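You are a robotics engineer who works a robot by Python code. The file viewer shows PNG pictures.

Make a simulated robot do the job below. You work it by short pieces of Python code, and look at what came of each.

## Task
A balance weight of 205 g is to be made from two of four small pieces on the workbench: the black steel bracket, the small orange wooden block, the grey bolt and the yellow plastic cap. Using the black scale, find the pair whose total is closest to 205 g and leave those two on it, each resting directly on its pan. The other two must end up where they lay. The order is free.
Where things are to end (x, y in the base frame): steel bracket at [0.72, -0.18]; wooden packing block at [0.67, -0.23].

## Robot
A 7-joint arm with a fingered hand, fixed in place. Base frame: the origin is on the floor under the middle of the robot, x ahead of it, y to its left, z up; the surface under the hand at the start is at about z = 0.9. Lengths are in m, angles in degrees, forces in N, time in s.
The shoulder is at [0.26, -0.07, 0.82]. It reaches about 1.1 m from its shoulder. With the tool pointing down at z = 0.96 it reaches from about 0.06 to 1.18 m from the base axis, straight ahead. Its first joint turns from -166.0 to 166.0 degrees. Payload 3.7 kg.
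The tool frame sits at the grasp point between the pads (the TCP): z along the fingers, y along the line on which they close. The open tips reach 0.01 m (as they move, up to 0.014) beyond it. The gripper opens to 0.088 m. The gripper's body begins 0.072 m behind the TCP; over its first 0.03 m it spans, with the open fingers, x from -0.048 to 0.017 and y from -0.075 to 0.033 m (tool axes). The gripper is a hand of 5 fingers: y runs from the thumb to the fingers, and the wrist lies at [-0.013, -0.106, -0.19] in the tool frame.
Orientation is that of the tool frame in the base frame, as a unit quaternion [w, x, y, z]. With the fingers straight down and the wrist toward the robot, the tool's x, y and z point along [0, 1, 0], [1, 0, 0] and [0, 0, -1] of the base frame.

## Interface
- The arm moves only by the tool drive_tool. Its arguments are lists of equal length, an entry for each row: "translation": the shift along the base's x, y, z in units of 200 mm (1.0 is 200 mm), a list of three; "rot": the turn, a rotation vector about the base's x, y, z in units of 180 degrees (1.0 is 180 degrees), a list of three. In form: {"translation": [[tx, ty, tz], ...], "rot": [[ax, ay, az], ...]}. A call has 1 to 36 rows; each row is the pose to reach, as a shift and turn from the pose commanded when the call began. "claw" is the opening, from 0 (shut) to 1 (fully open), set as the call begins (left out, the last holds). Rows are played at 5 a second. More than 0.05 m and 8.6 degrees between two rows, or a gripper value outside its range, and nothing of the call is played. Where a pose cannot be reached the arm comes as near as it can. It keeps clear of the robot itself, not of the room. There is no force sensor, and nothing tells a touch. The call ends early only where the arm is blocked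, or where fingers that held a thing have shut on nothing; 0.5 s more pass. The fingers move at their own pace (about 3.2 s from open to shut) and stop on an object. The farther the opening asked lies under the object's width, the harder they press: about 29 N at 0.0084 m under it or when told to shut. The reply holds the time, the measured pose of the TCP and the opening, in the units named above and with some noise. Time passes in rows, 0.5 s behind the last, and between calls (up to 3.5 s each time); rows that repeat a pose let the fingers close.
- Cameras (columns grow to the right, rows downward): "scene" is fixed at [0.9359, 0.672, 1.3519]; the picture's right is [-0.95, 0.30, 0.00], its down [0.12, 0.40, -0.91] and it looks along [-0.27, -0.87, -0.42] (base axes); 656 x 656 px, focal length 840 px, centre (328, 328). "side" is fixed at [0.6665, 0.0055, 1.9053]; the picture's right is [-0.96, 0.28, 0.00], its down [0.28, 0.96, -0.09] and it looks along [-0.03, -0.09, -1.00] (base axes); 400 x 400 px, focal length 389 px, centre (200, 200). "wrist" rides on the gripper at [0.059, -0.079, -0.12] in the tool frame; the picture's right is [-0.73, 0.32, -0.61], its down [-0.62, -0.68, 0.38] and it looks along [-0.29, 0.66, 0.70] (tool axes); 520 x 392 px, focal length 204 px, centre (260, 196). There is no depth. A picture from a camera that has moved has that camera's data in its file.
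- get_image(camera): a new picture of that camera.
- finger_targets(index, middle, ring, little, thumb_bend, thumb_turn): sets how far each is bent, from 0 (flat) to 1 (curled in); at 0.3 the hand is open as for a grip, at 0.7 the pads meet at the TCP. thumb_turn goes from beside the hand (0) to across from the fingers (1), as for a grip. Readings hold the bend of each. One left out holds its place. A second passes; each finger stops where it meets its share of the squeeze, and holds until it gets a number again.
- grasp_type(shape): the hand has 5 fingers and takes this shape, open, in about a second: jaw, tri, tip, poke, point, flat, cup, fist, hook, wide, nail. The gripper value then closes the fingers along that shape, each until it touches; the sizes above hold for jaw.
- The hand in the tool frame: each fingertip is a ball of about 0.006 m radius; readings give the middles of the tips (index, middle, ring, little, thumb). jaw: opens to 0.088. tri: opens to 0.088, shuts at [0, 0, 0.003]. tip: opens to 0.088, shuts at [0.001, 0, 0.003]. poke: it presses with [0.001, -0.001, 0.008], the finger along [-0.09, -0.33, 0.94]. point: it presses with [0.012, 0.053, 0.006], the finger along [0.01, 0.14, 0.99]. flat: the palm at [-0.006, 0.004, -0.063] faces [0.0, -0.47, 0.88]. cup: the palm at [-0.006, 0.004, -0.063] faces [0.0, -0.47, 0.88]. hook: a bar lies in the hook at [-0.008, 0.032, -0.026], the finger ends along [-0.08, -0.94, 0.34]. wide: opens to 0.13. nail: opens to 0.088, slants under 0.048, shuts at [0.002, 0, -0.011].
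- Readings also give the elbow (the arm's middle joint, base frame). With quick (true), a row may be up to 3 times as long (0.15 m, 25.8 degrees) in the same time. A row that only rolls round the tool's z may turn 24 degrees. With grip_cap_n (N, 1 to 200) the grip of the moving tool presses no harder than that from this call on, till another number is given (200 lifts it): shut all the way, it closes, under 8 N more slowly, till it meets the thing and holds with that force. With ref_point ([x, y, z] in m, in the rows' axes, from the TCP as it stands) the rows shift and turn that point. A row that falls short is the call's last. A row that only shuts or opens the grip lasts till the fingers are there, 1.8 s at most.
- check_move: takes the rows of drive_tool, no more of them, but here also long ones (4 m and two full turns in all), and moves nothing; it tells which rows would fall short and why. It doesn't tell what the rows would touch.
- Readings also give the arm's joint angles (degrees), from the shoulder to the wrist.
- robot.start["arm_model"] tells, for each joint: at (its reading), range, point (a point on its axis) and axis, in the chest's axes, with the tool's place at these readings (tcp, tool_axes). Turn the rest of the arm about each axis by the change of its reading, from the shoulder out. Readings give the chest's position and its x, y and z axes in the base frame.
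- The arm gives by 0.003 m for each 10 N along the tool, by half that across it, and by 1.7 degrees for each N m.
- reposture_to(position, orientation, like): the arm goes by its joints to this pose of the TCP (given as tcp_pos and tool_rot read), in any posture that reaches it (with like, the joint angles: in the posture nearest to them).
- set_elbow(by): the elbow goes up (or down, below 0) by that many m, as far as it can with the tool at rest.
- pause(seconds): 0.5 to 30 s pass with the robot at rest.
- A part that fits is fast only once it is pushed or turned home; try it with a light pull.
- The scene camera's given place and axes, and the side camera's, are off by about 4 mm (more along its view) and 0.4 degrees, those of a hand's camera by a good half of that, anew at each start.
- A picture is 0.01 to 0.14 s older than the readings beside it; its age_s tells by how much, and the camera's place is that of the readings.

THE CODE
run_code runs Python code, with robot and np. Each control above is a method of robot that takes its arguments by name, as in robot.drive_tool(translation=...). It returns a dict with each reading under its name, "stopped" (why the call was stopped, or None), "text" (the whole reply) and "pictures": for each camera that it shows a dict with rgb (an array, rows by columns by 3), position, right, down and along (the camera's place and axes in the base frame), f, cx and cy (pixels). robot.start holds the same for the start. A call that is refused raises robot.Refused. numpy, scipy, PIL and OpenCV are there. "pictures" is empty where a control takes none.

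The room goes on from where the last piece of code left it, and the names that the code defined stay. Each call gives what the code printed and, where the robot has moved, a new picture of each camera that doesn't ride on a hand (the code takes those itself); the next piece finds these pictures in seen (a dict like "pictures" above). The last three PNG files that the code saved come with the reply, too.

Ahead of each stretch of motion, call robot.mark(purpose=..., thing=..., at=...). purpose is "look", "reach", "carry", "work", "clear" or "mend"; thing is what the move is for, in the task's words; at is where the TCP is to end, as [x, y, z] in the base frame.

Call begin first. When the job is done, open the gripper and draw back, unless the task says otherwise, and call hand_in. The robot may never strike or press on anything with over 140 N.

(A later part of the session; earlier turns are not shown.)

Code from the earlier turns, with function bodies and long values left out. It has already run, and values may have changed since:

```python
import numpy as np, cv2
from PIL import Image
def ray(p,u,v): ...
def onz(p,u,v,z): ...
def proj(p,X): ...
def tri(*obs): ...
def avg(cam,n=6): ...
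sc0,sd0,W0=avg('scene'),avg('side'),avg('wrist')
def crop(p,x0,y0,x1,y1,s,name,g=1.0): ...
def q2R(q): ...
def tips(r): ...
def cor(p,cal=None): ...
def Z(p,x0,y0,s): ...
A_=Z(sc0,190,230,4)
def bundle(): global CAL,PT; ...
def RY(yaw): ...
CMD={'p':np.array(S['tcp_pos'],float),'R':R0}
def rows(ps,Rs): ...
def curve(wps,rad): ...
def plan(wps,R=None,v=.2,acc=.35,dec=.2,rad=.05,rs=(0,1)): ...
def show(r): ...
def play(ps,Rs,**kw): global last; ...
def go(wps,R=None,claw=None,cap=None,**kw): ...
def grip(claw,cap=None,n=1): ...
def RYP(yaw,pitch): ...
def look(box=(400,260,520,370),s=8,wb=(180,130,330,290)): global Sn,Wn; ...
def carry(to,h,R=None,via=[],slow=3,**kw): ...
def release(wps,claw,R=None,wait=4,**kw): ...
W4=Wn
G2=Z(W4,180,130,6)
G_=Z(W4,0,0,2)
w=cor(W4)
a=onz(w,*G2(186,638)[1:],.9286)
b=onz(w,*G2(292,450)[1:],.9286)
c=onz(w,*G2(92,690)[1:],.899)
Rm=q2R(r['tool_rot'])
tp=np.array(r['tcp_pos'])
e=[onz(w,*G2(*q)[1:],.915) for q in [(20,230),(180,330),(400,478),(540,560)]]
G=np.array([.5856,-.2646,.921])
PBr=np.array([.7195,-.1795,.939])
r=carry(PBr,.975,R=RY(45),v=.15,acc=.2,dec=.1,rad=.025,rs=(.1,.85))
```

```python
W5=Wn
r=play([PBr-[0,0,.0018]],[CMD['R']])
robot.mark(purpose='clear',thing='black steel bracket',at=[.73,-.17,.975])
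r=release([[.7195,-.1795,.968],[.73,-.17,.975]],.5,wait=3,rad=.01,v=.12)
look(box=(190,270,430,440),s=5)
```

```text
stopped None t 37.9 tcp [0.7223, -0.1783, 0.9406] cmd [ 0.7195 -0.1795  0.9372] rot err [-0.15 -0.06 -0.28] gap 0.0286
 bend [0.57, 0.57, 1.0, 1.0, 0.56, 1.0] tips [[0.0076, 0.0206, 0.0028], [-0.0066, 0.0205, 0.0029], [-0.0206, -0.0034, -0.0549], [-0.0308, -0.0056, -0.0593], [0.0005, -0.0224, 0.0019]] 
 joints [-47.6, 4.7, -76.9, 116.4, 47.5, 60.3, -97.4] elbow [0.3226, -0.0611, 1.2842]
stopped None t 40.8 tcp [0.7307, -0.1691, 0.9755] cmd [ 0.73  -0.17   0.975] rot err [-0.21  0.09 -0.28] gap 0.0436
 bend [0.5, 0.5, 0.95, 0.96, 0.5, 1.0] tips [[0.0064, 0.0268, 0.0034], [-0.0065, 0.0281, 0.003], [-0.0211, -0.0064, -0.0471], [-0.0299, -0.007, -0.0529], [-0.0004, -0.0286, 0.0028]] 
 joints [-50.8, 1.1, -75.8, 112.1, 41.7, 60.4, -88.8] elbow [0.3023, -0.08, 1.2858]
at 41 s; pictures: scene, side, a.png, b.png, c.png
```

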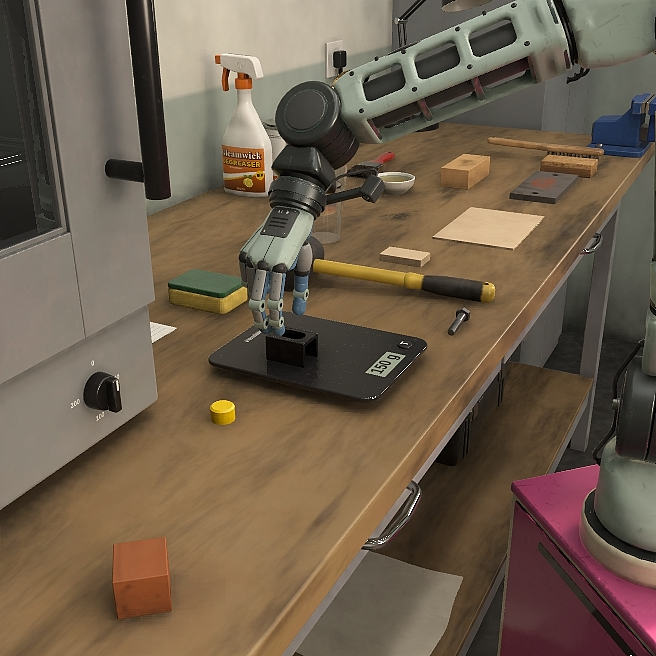

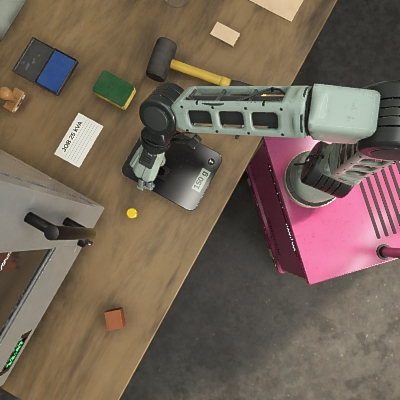

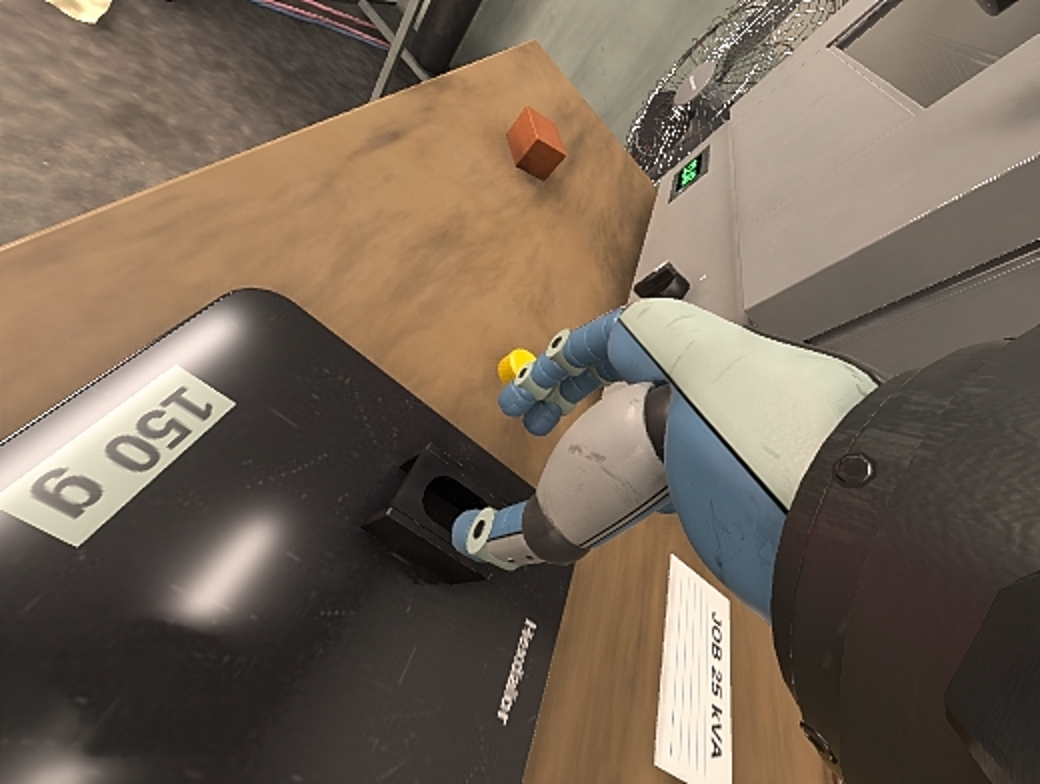

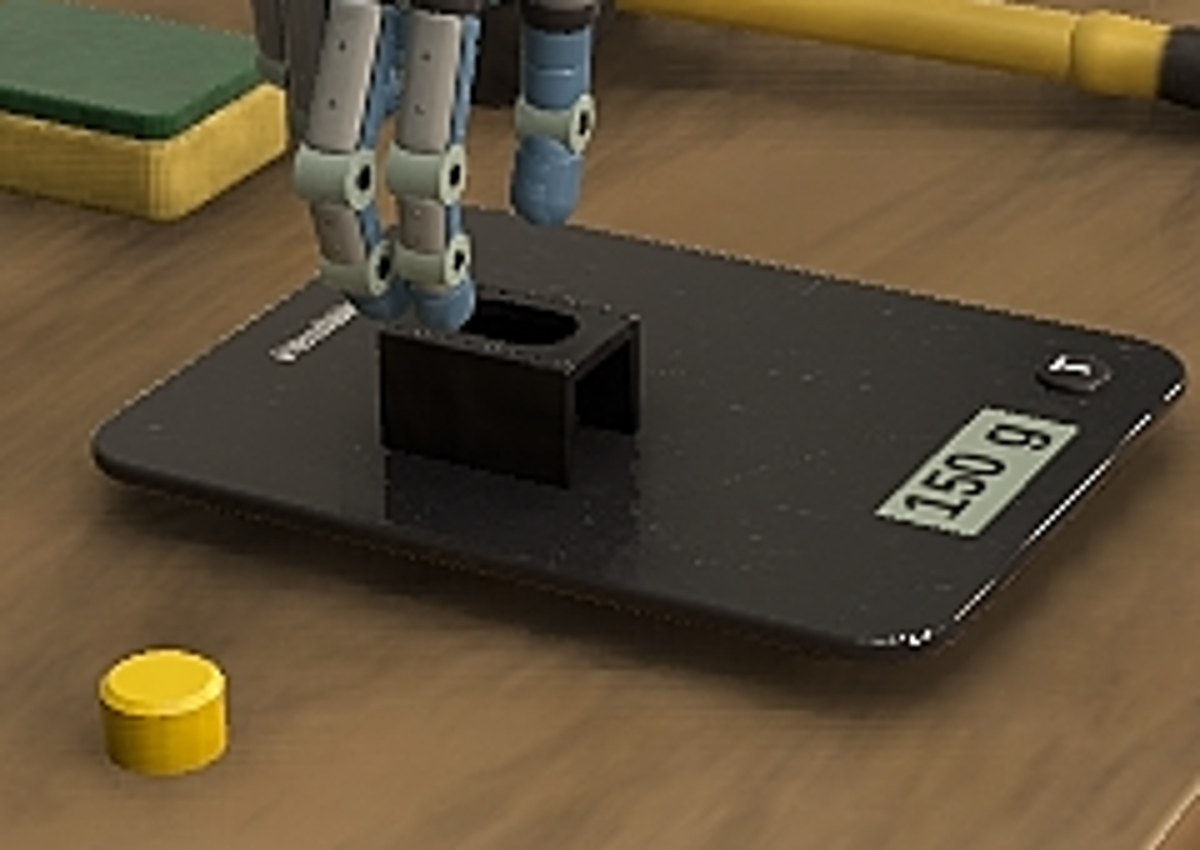

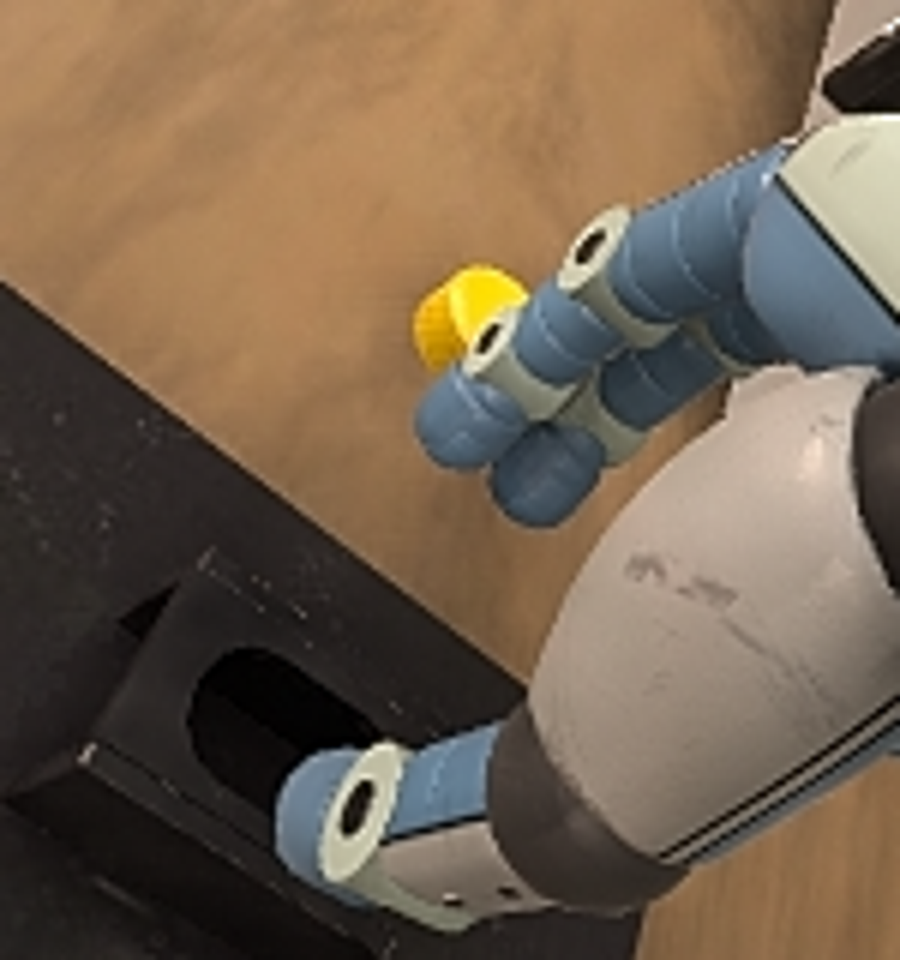

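```python
W6=Wn
w5,w6,w4,w0=cor(W5),cor(W6),cor(W4),cor(W0)
X,e=tri((w5,846/2,306/2),(w4,781/2,187/2),(w0,481/2,75/2));print(X,e)
X2,e=tri((w5,813/2,261/2),(w4,757/2,151/2),(w0,454/2,58/2),(w6,745/2,318/2));print(X2,e)
CAP=PT['cap'].copy()
print(RY(45).inv().apply(np.array([X,X2,[.8804,-.1328,.914],[.8696,-.055,1.156],[.9266,-.0551,.9677]])-CAP))
print(proj(w6,CAP),180+487/6,130+305/6,proj(w5,CAP),180+618/6,130+200/6)
```

```text
[ 0.9136 -0.1452  1.03  ] [array([-0.3,  2. ]), array([ 0.1, -0.7]), array([-0.2, -0.5])]
[ 0.88   -0.1209  1.0316] [array([-0.1,  0.5]), array([0.7, 0.6]), array([-0.3,  0.7]), array([ 0.2, -2.1])]
[[-0.1014  0.0347 -0.1151]
 [-0.0604  0.0281 -0.1167]
 [-0.0691  0.02    0.0009]
 [-0.0065  0.0674 -0.2411]
 [-0.0468  0.1076 -0.0528]]
[262.4433 182.5571] 261.1666666666667 180.83333333333334 [283.3443 162.861 ] 283.0 163.33333333333334
at 41 s; pictures: none, as the robot has not moved
```

```python
RC=RY(50)
GC=np.array([CAP[0]-.0005,CAP[1]-.0003,.9105])
robot.mark(purpose='reach',thing='yellow plastic cap',at=GC.tolist())
r=go([[*GC[:2],.968],[*GC[:2],.938]],RC,rad=.04,v=.15)
print(tips(r))
look(box=(150,300,300,440),s=7)
w=cor(Wn)
im=np.array(Image.open('c.png'))
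th=np.linspace(0,2*np.pi,40)
for z in (.9149,.899):
    for u,v in proj(w,np.c_[CAP[0]+.0133*np.cos(th),CAP[1]+.0133*np.sin(th),z+0*th]): cv2.circle(im,(int((u-180)*6),int((v-130)*6)),2,(255,0,0),-1)
Image.fromarray(im).save('c.png')
```

```text
stopped None t 43.5 tcp [0.8167, -0.0992, 0.9391] cmd [ 0.8169 -0.0984  0.938 ] rot err [-0.04 -0.11  0.01] gap 0.0436
 bend [0.5, 0.5, 0.95, 0.96, 0.5, 1.0] tips [[0.0064, 0.0268, 0.0034], [-0.0065, 0.0281, 0.003], [-0.0211, -0.0064, -0.0471], [-0.0299, -0.007, -0.0529], [-0.0004, -0.0286, 0.0028]] 
 joints [-41.0, 19.9, -67.2, 105.9, 60.0, 67.8, -98.7] elbow [0.4186, 0.0161, 1.2523]
[[ 0.829  -0.0746  0.9357]
 [ 0.8397 -0.0818  0.9361]
 [ 0.8287 -0.1176  0.9862]
 [ 0.835  -0.1237  0.9921]
 [ 0.7986 -0.1214  0.9363]]
at 44 s; pictures: scene, side, a.png, b.png, c.png
```

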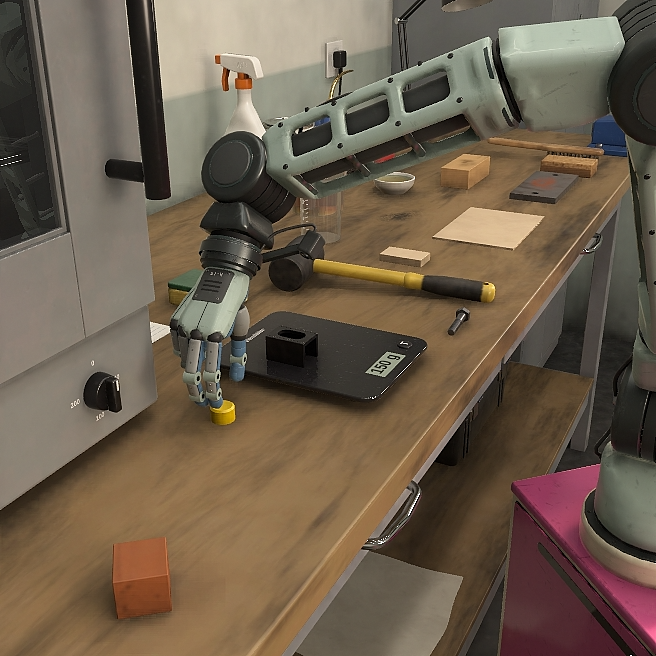

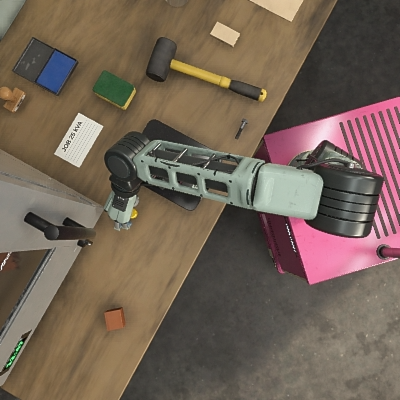

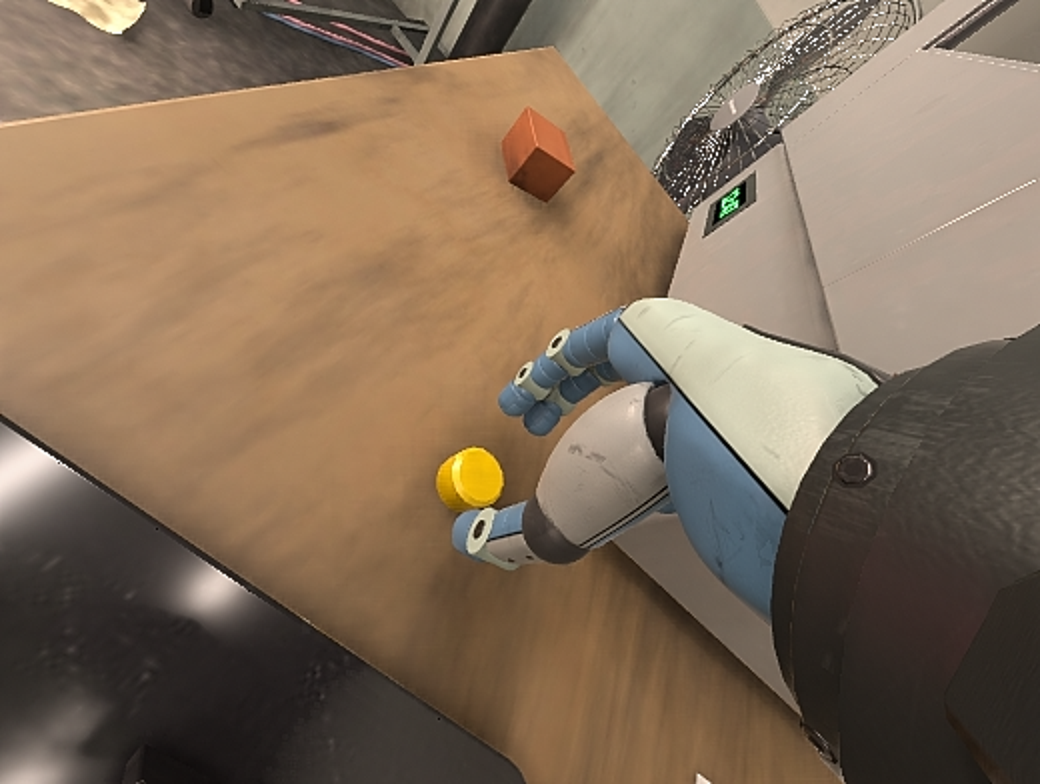

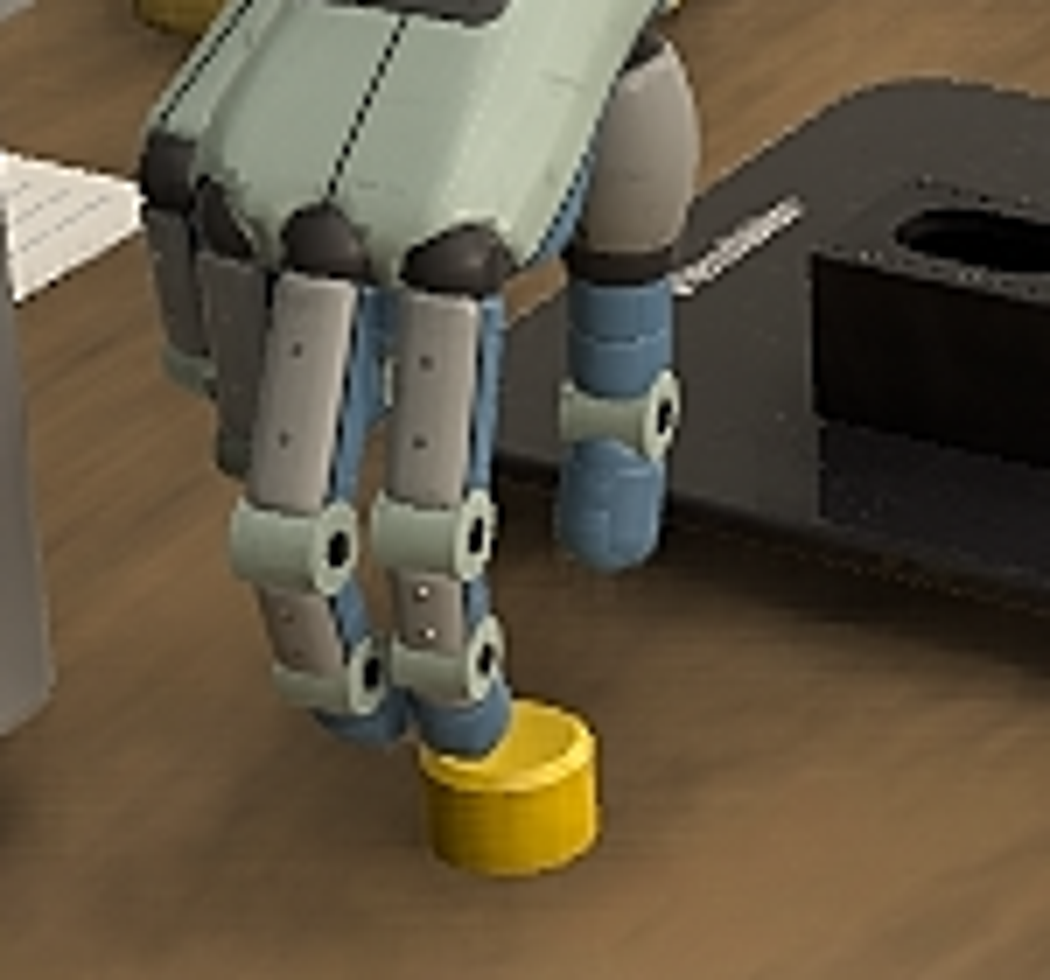

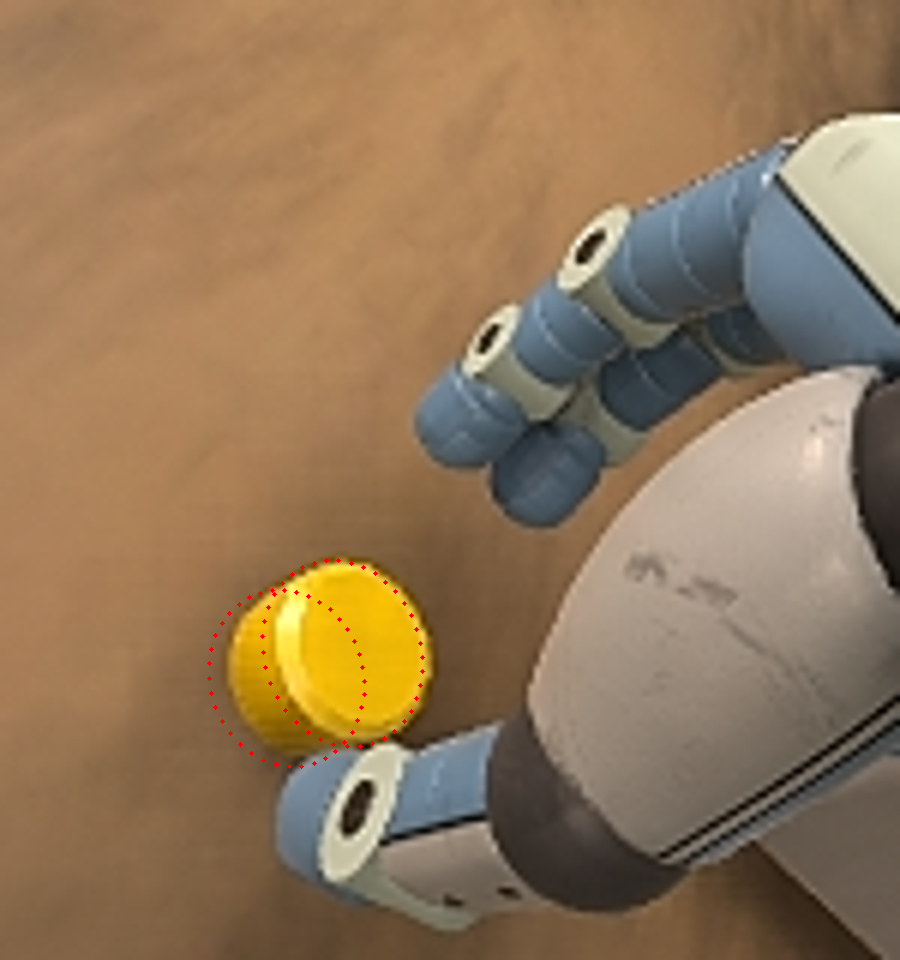

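```python
W7=Wn
X,e=tri((w,180+355/6,130+651/6),(cor(sc0),*A_(130,703)[1:]));print(X,e, onz(w,180+355/6,130+651/6,.9149))
GC=np.array([*(0.5*X[:2]+0.5*onz(w,180+355/6,130+651/6,.9149)[:2]-[.0005,0]),.9105]);print(GC)
assert np.linalg.norm(GC[:2]-CAP[:2])<.004
robot.mark(purpose='reach',thing='yellow plastic cap',at=GC.tolist())
r=go([GC],v=.08,dec=.1)
r=grip(0,cap=8)
print(tips(r))
look(box=(150,300,300,440),s=7)
```

```text
[ 0.818  -0.0981  0.9153] [array([-0.7, -0.1]), array([-0.5, -0.2])] [ 0.8189 -0.0982  0.9149]
[ 0.8179 -0.0981  0.9105]
stopped None t 44.8 tcp [0.8179, -0.0975, 0.911] cmd [ 0.8179 -0.0981  0.9105] rot err [-0.04 -0.11  0.01] gap 0.0436
 bend [0.5, 0.5, 0.95, 0.96, 0.5, 1.0] tips [[0.0064, 0.0268, 0.0034], [-0.0065, 0.0281, 0.003], [-0.0211, -0.0064, -0.0471], [-0.0299, -0.007, -0.0529], [-0.0004, -0.0286, 0.0028]] 
 joints [-39.9, 21.7, -66.2, 108.2, 62.8, 66.6, -102.3] elbow [0.4318, 0.0232, 1.2458]
stopped None t 46.7 tcp [0.8178, -0.0975, 0.9111] cmd [ 0.8179 -0.0981  0.9105] rot err [0.   0.   0.01] gap 0.0193
 bend [0.63, 0.62, 0.98, 0.99, 0.6, 1.0] tips [[0.0069, 0.0128, 0.0031], [-0.0074, 0.0154, 0.0039], [-0.0198, -0.0055, -0.0507], [-0.0308, -0.0065, -0.0552], [-0.0002, -0.0179, 0.002]] 
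 joints [-39.9, 21.7, -66.2, 108.2, 62.8, 66.6, -102.3] elbow [0.4318, 0.0232, 1.2458]
[[ 0.8207 -0.0833  0.908 ]
 [ 0.8334 -0.0905  0.9072]
 [ 0.8294 -0.1144  0.9618]
 [ 0.8372 -0.1223  0.9663]
 [ 0.8065 -0.1113  0.9091]]
at 47 s; pictures: scene, side, a.png, b.png, c.png
```

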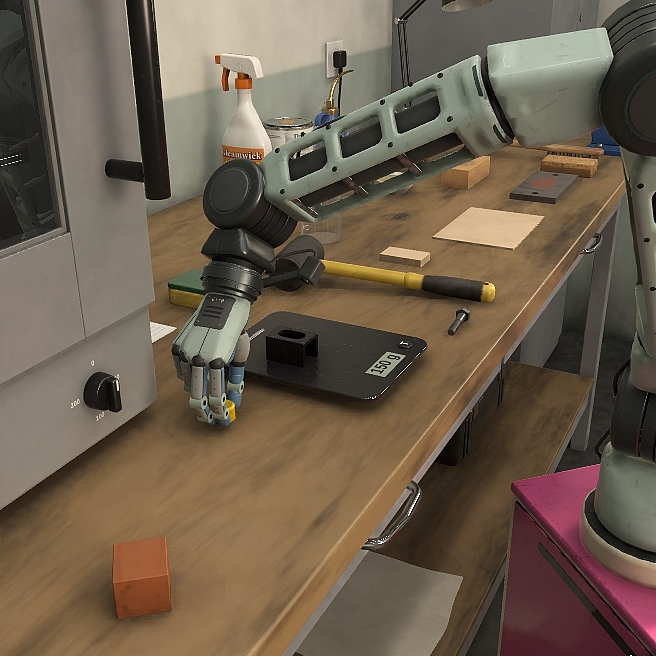

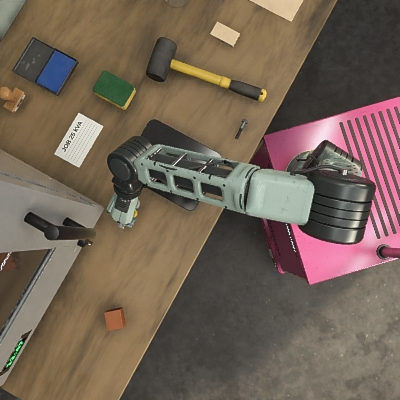

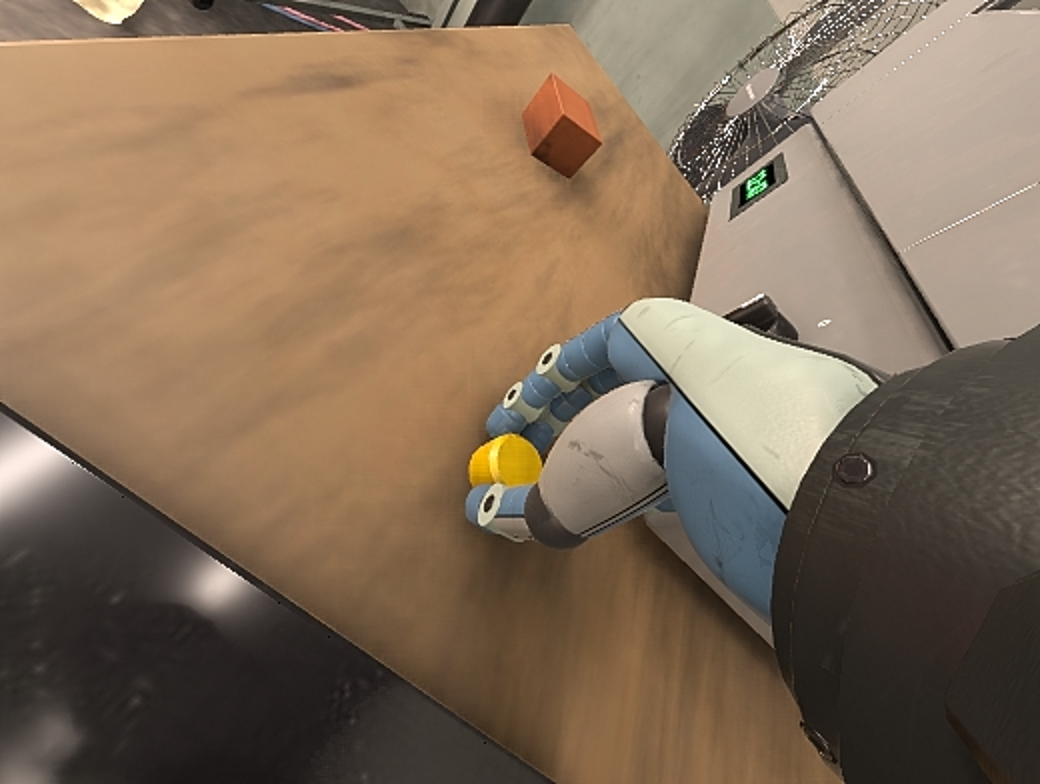

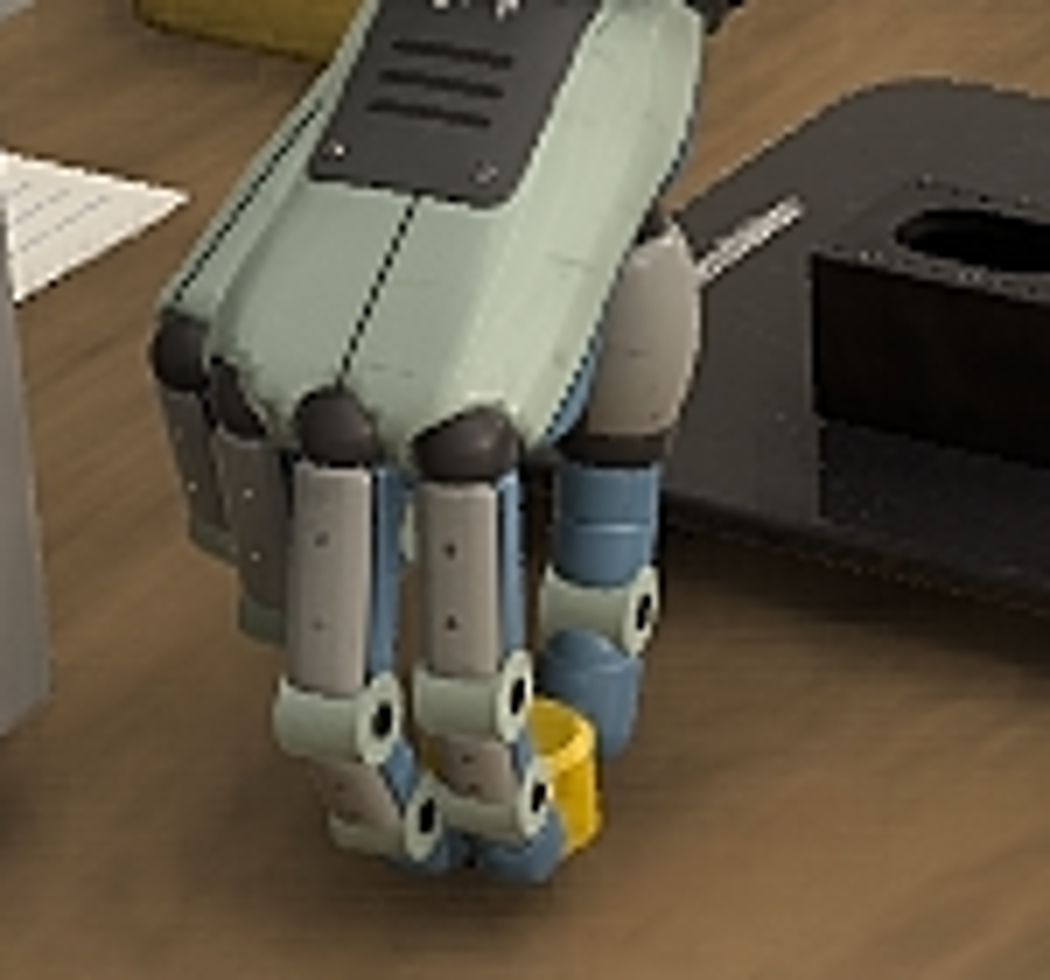

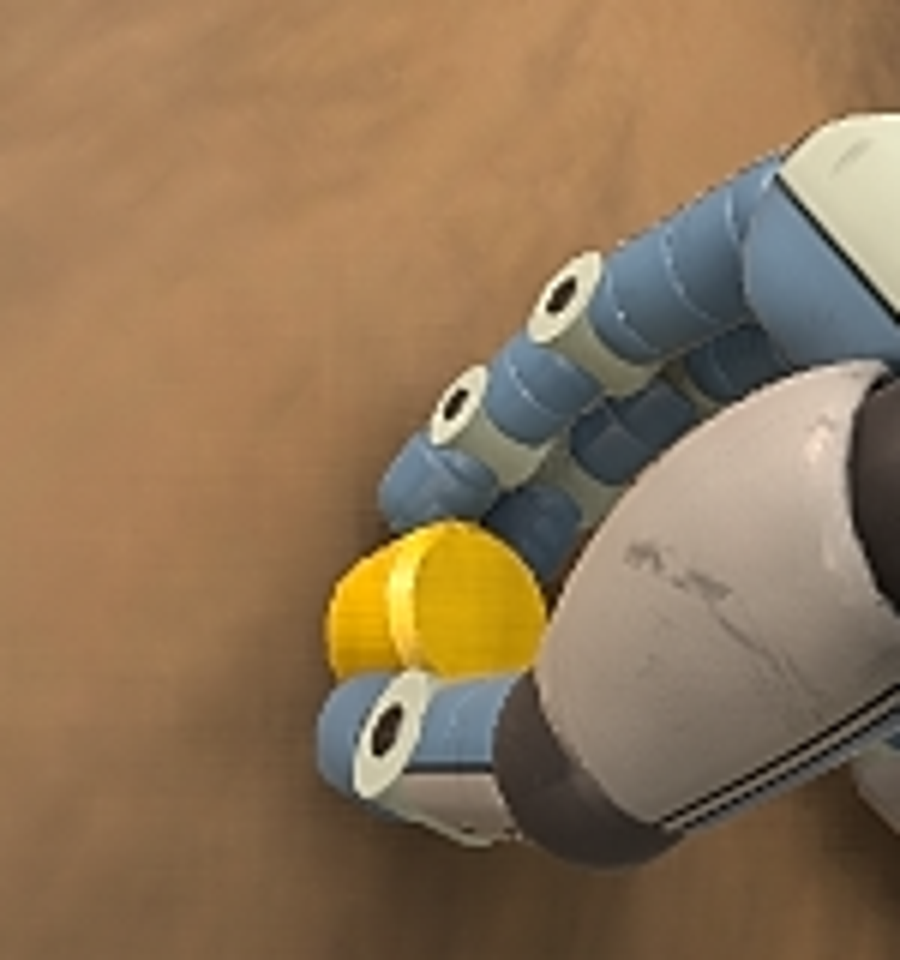

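```python
PC=np.array([.657,-.219,.9285])
robot.mark(purpose='carry',thing='yellow plastic cap',at=PC.tolist())
r=carry(PC,.98,slow=0,v=.16,acc=.2,dec=.1,rad=.03)
look(box=(250,270,430,400),s=6)
```

```text
stopped None t 50.4 tcp [0.6576, -0.2206, 0.9302] cmd [ 0.657  -0.219   0.9285] rot err [0.   0.   0.01] gap 0.0187
 bend [0.63, 0.62, 1.0, 1.0, 0.6, 1.0] tips [[0.0089, 0.0135, 0.0031], [-0.0074, 0.0154, 0.0039], [-0.0211, -0.005, -0.0554], [-0.031, -0.0049, -0.0585], [0.0012, -0.0171, 0.0032]] 
 joints [-51.9, -10.3, -79.8, 120.6, 31.4, 57.3, -94.9] elbow [0.246, -0.1571, 1.2816]
at 50 s; pictures: scene, side, a.png, b.png, c.png
```

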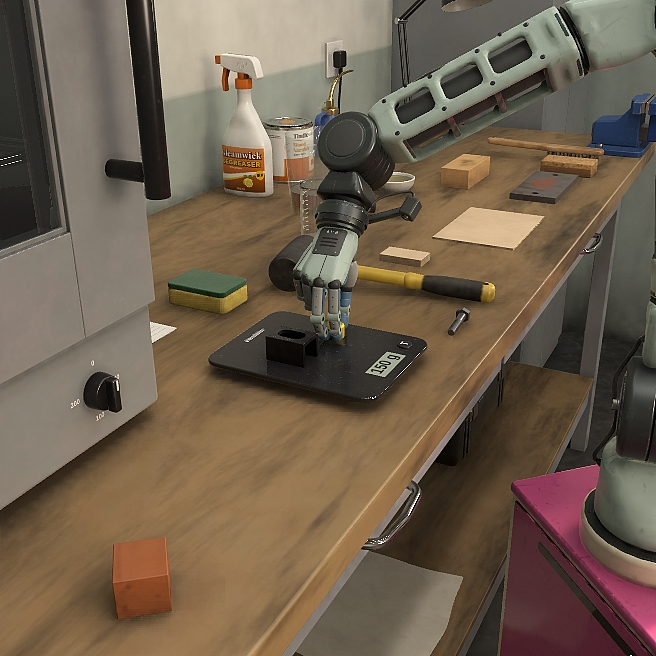

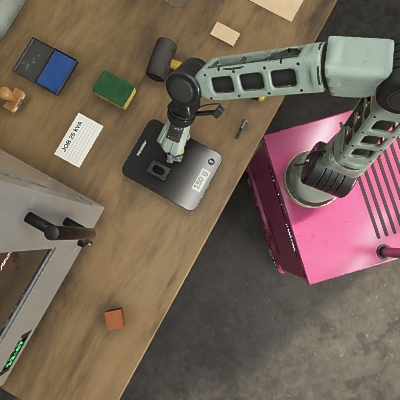

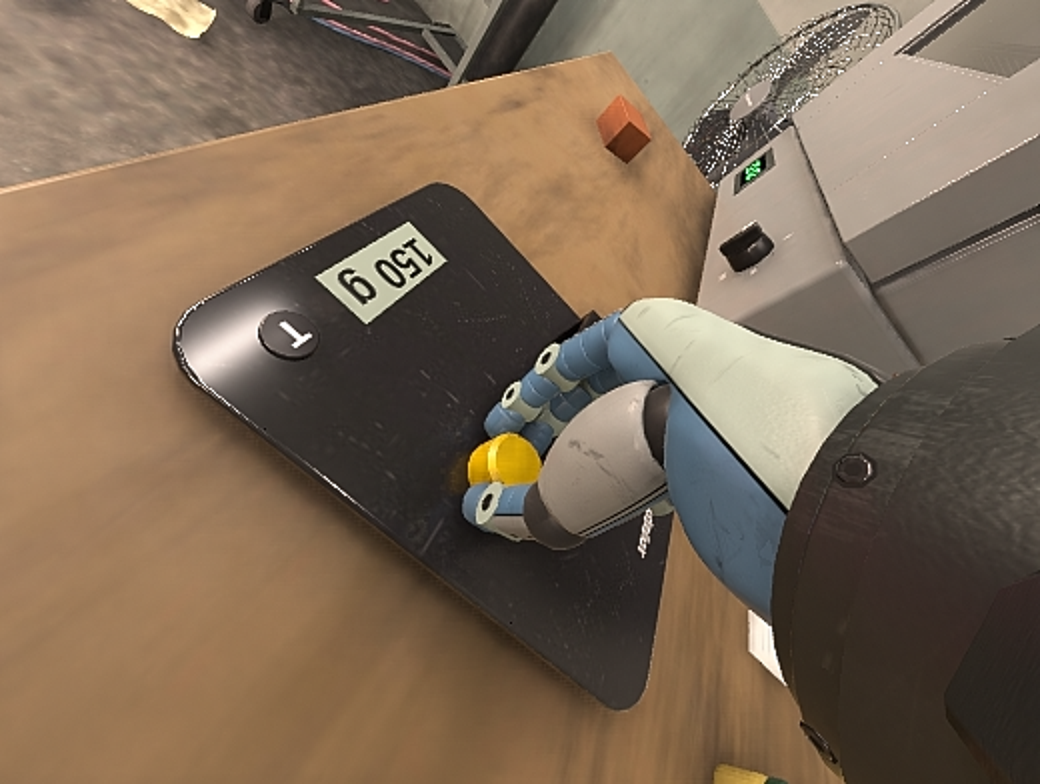

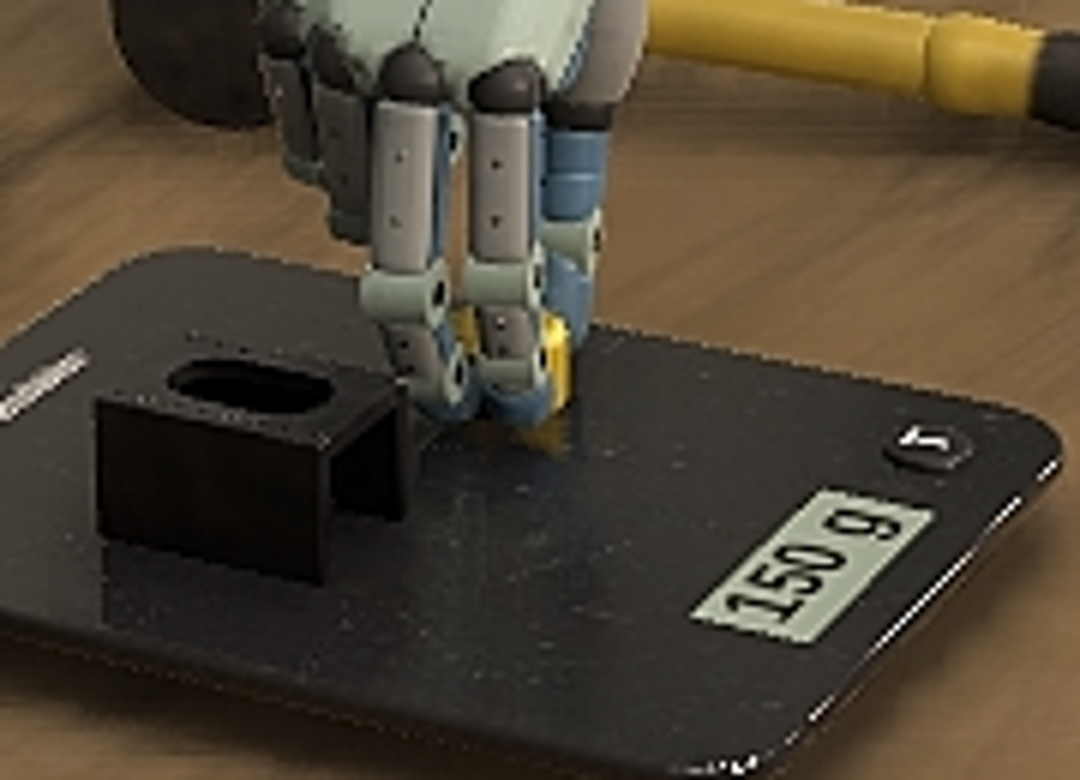

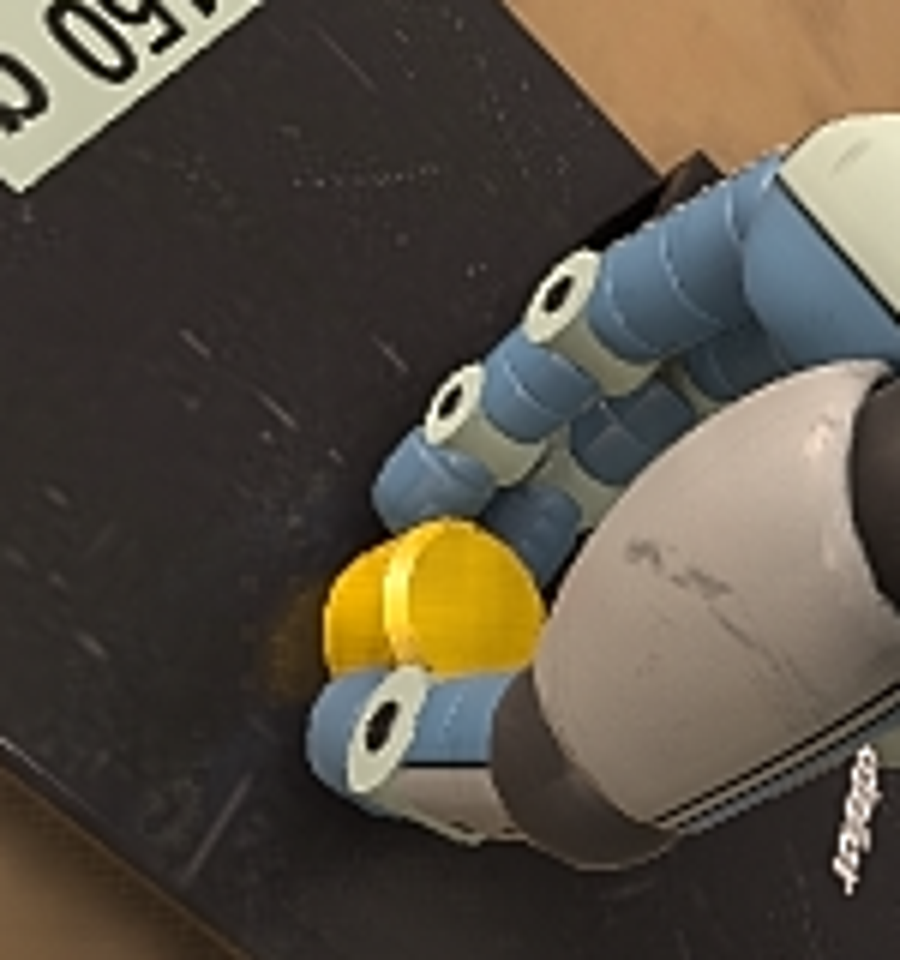

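```python
robot.mark(purpose='clear',thing='yellow plastic cap',at=PC.tolist())
r=grip(.44)
r=robot.pause(seconds=1.5)
look(box=(250,270,430,400),s=6)
```

```text
stopped None t 51.9 tcp [0.6576, -0.2205, 0.9302] cmd [ 0.657  -0.219   0.9285] rot err [0.   0.   0.01] gap 0.0376
 bend [0.53, 0.53, 0.97, 0.97, 0.53, 1.0] tips [[0.0083, 0.0254, 0.0028], [-0.0072, 0.0247, 0.0033], [-0.0208, -0.0057, -0.0494], [-0.0307, -0.0061, -0.0526], [0.0, -0.0259, 0.0034]] 
 joints [-51.9, -10.3, -79.7, 120.5, 31.3, 57.3, -94.8] elbow [0.2443, -0.1574, 1.2772]
at 53 s; pictures: scene, side, a.png, b.png, c.png
```

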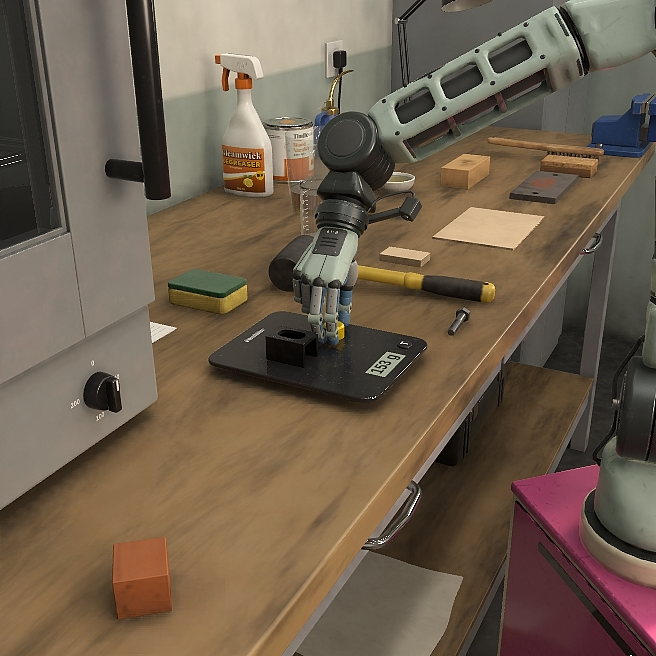

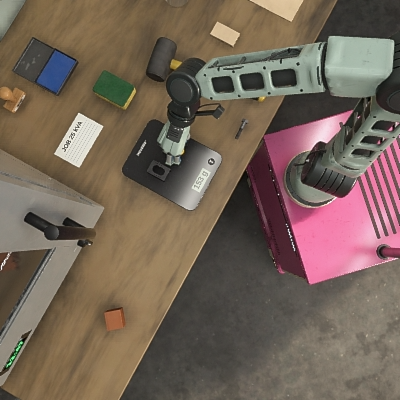

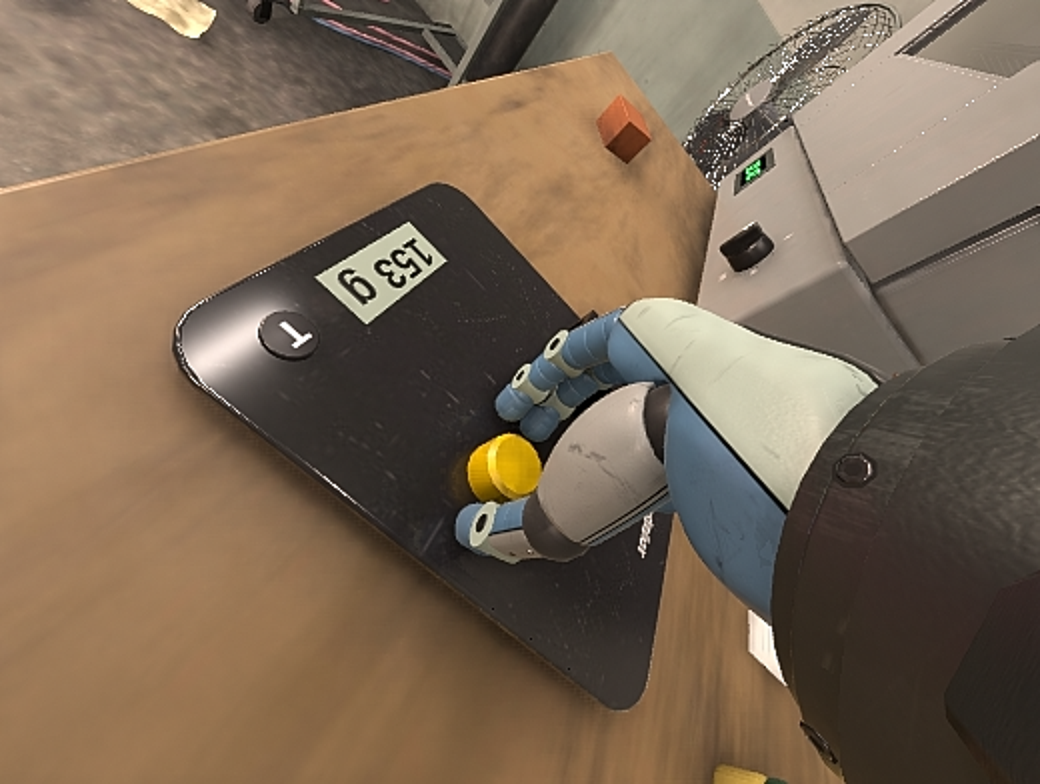

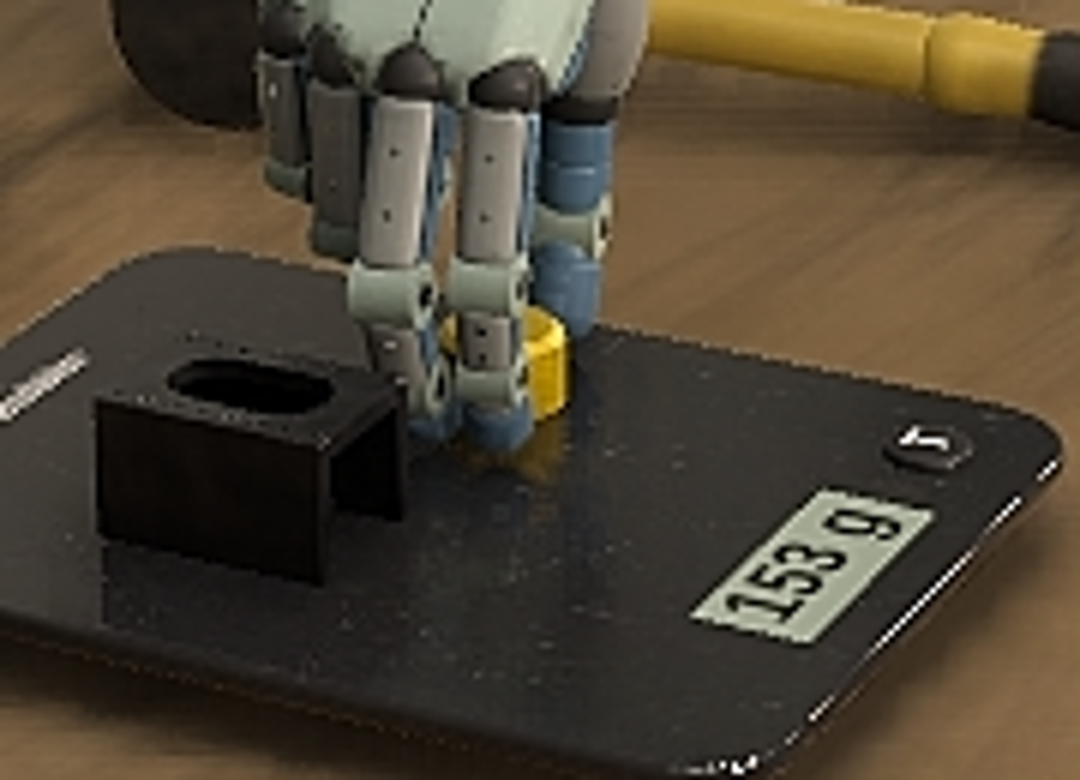

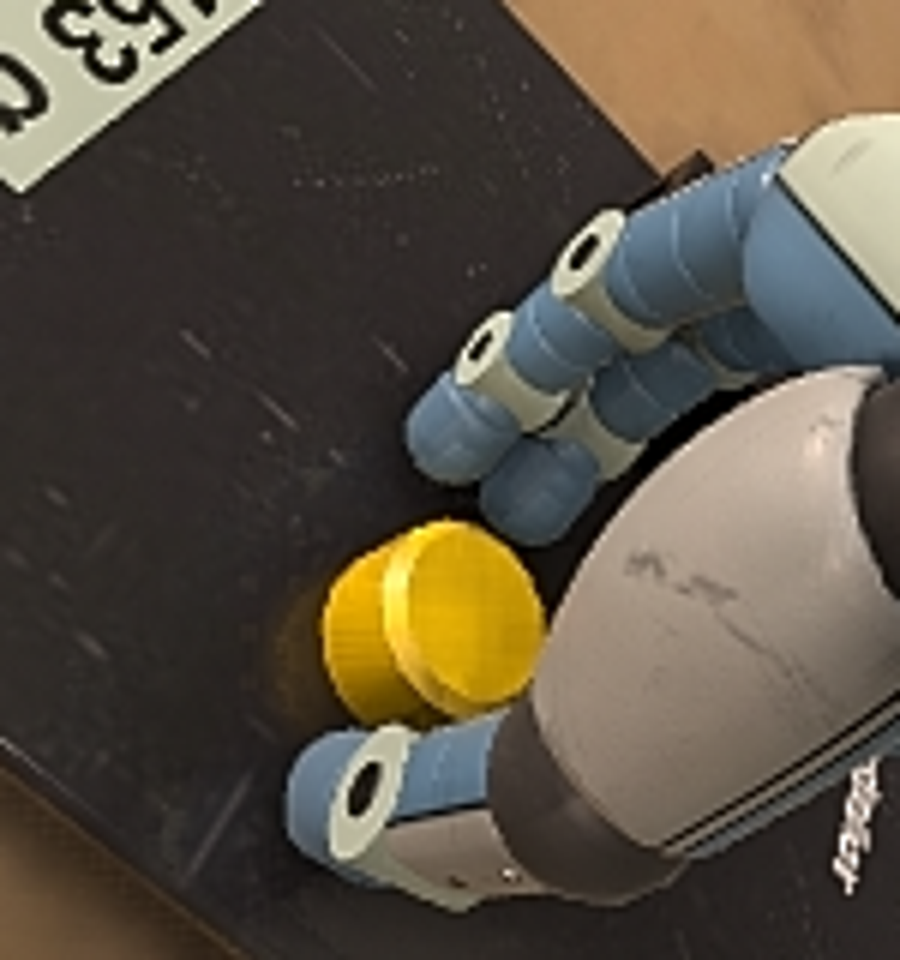

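```python
robot.mark(purpose='reach',thing='yellow plastic cap',at=PC.tolist())
r=grip(0,cap=8)
assert .016<r['finger_gap']<.027
GC2=GC+[0,0,.0002]
robot.mark(purpose='carry',thing='yellow plastic cap',at=GC2.tolist())
r=carry(GC2,.98,slow=0,v=.16,acc=.2,dec=.1,rad=.03)
look(box=(150,300,300,440),s=7)
crop(W7,240,45,300,110,14,'c.png')
```

```text
stopped None t 55.1 tcp [0.6576, -0.2205, 0.9303] cmd [ 0.657  -0.219   0.9285] rot err [0.   0.   0.01] gap 0.0185
 bend [0.64, 0.61, 0.98, 0.99, 0.62, 1.0] tips [[0.0074, 0.0131, 0.0036], [-0.0086, 0.0154, 0.0039], [-0.0214, -0.0054, -0.0496], [-0.0302, -0.0067, -0.0547], [-0.0005, -0.0173, 0.0027]] 
 joints [-51.9, -10.3, -79.7, 120.5, 31.3, 57.3, -94.8] elbow [0.2443, -0.1574, 1.2772]
stopped None t 58.8 tcp [0.8191, -0.0979, 0.9113] cmd [ 0.8179 -0.0981  0.9107] rot err [0.   0.   0.01] gap 0.0161
 bend [0.63, 0.61, 1.0, 1.0, 0.63, 1.0] tips [[0.0074, 0.0131, 0.0036], [-0.0086, 0.0154, 0.0039], [-0.0206, -0.0035, -0.055], [-0.0311, -0.0054, -0.0595], [-0.0015, -0.0173, 0.0029]] 
 joints [-40.7, 22.5, -67.4, 108.1, 63.5, 67.4, -102.6] elbow [0.4328, 0.0253, 1.2463]
at 59 s; pictures: scene, side, a.png, b.png, c.png
```

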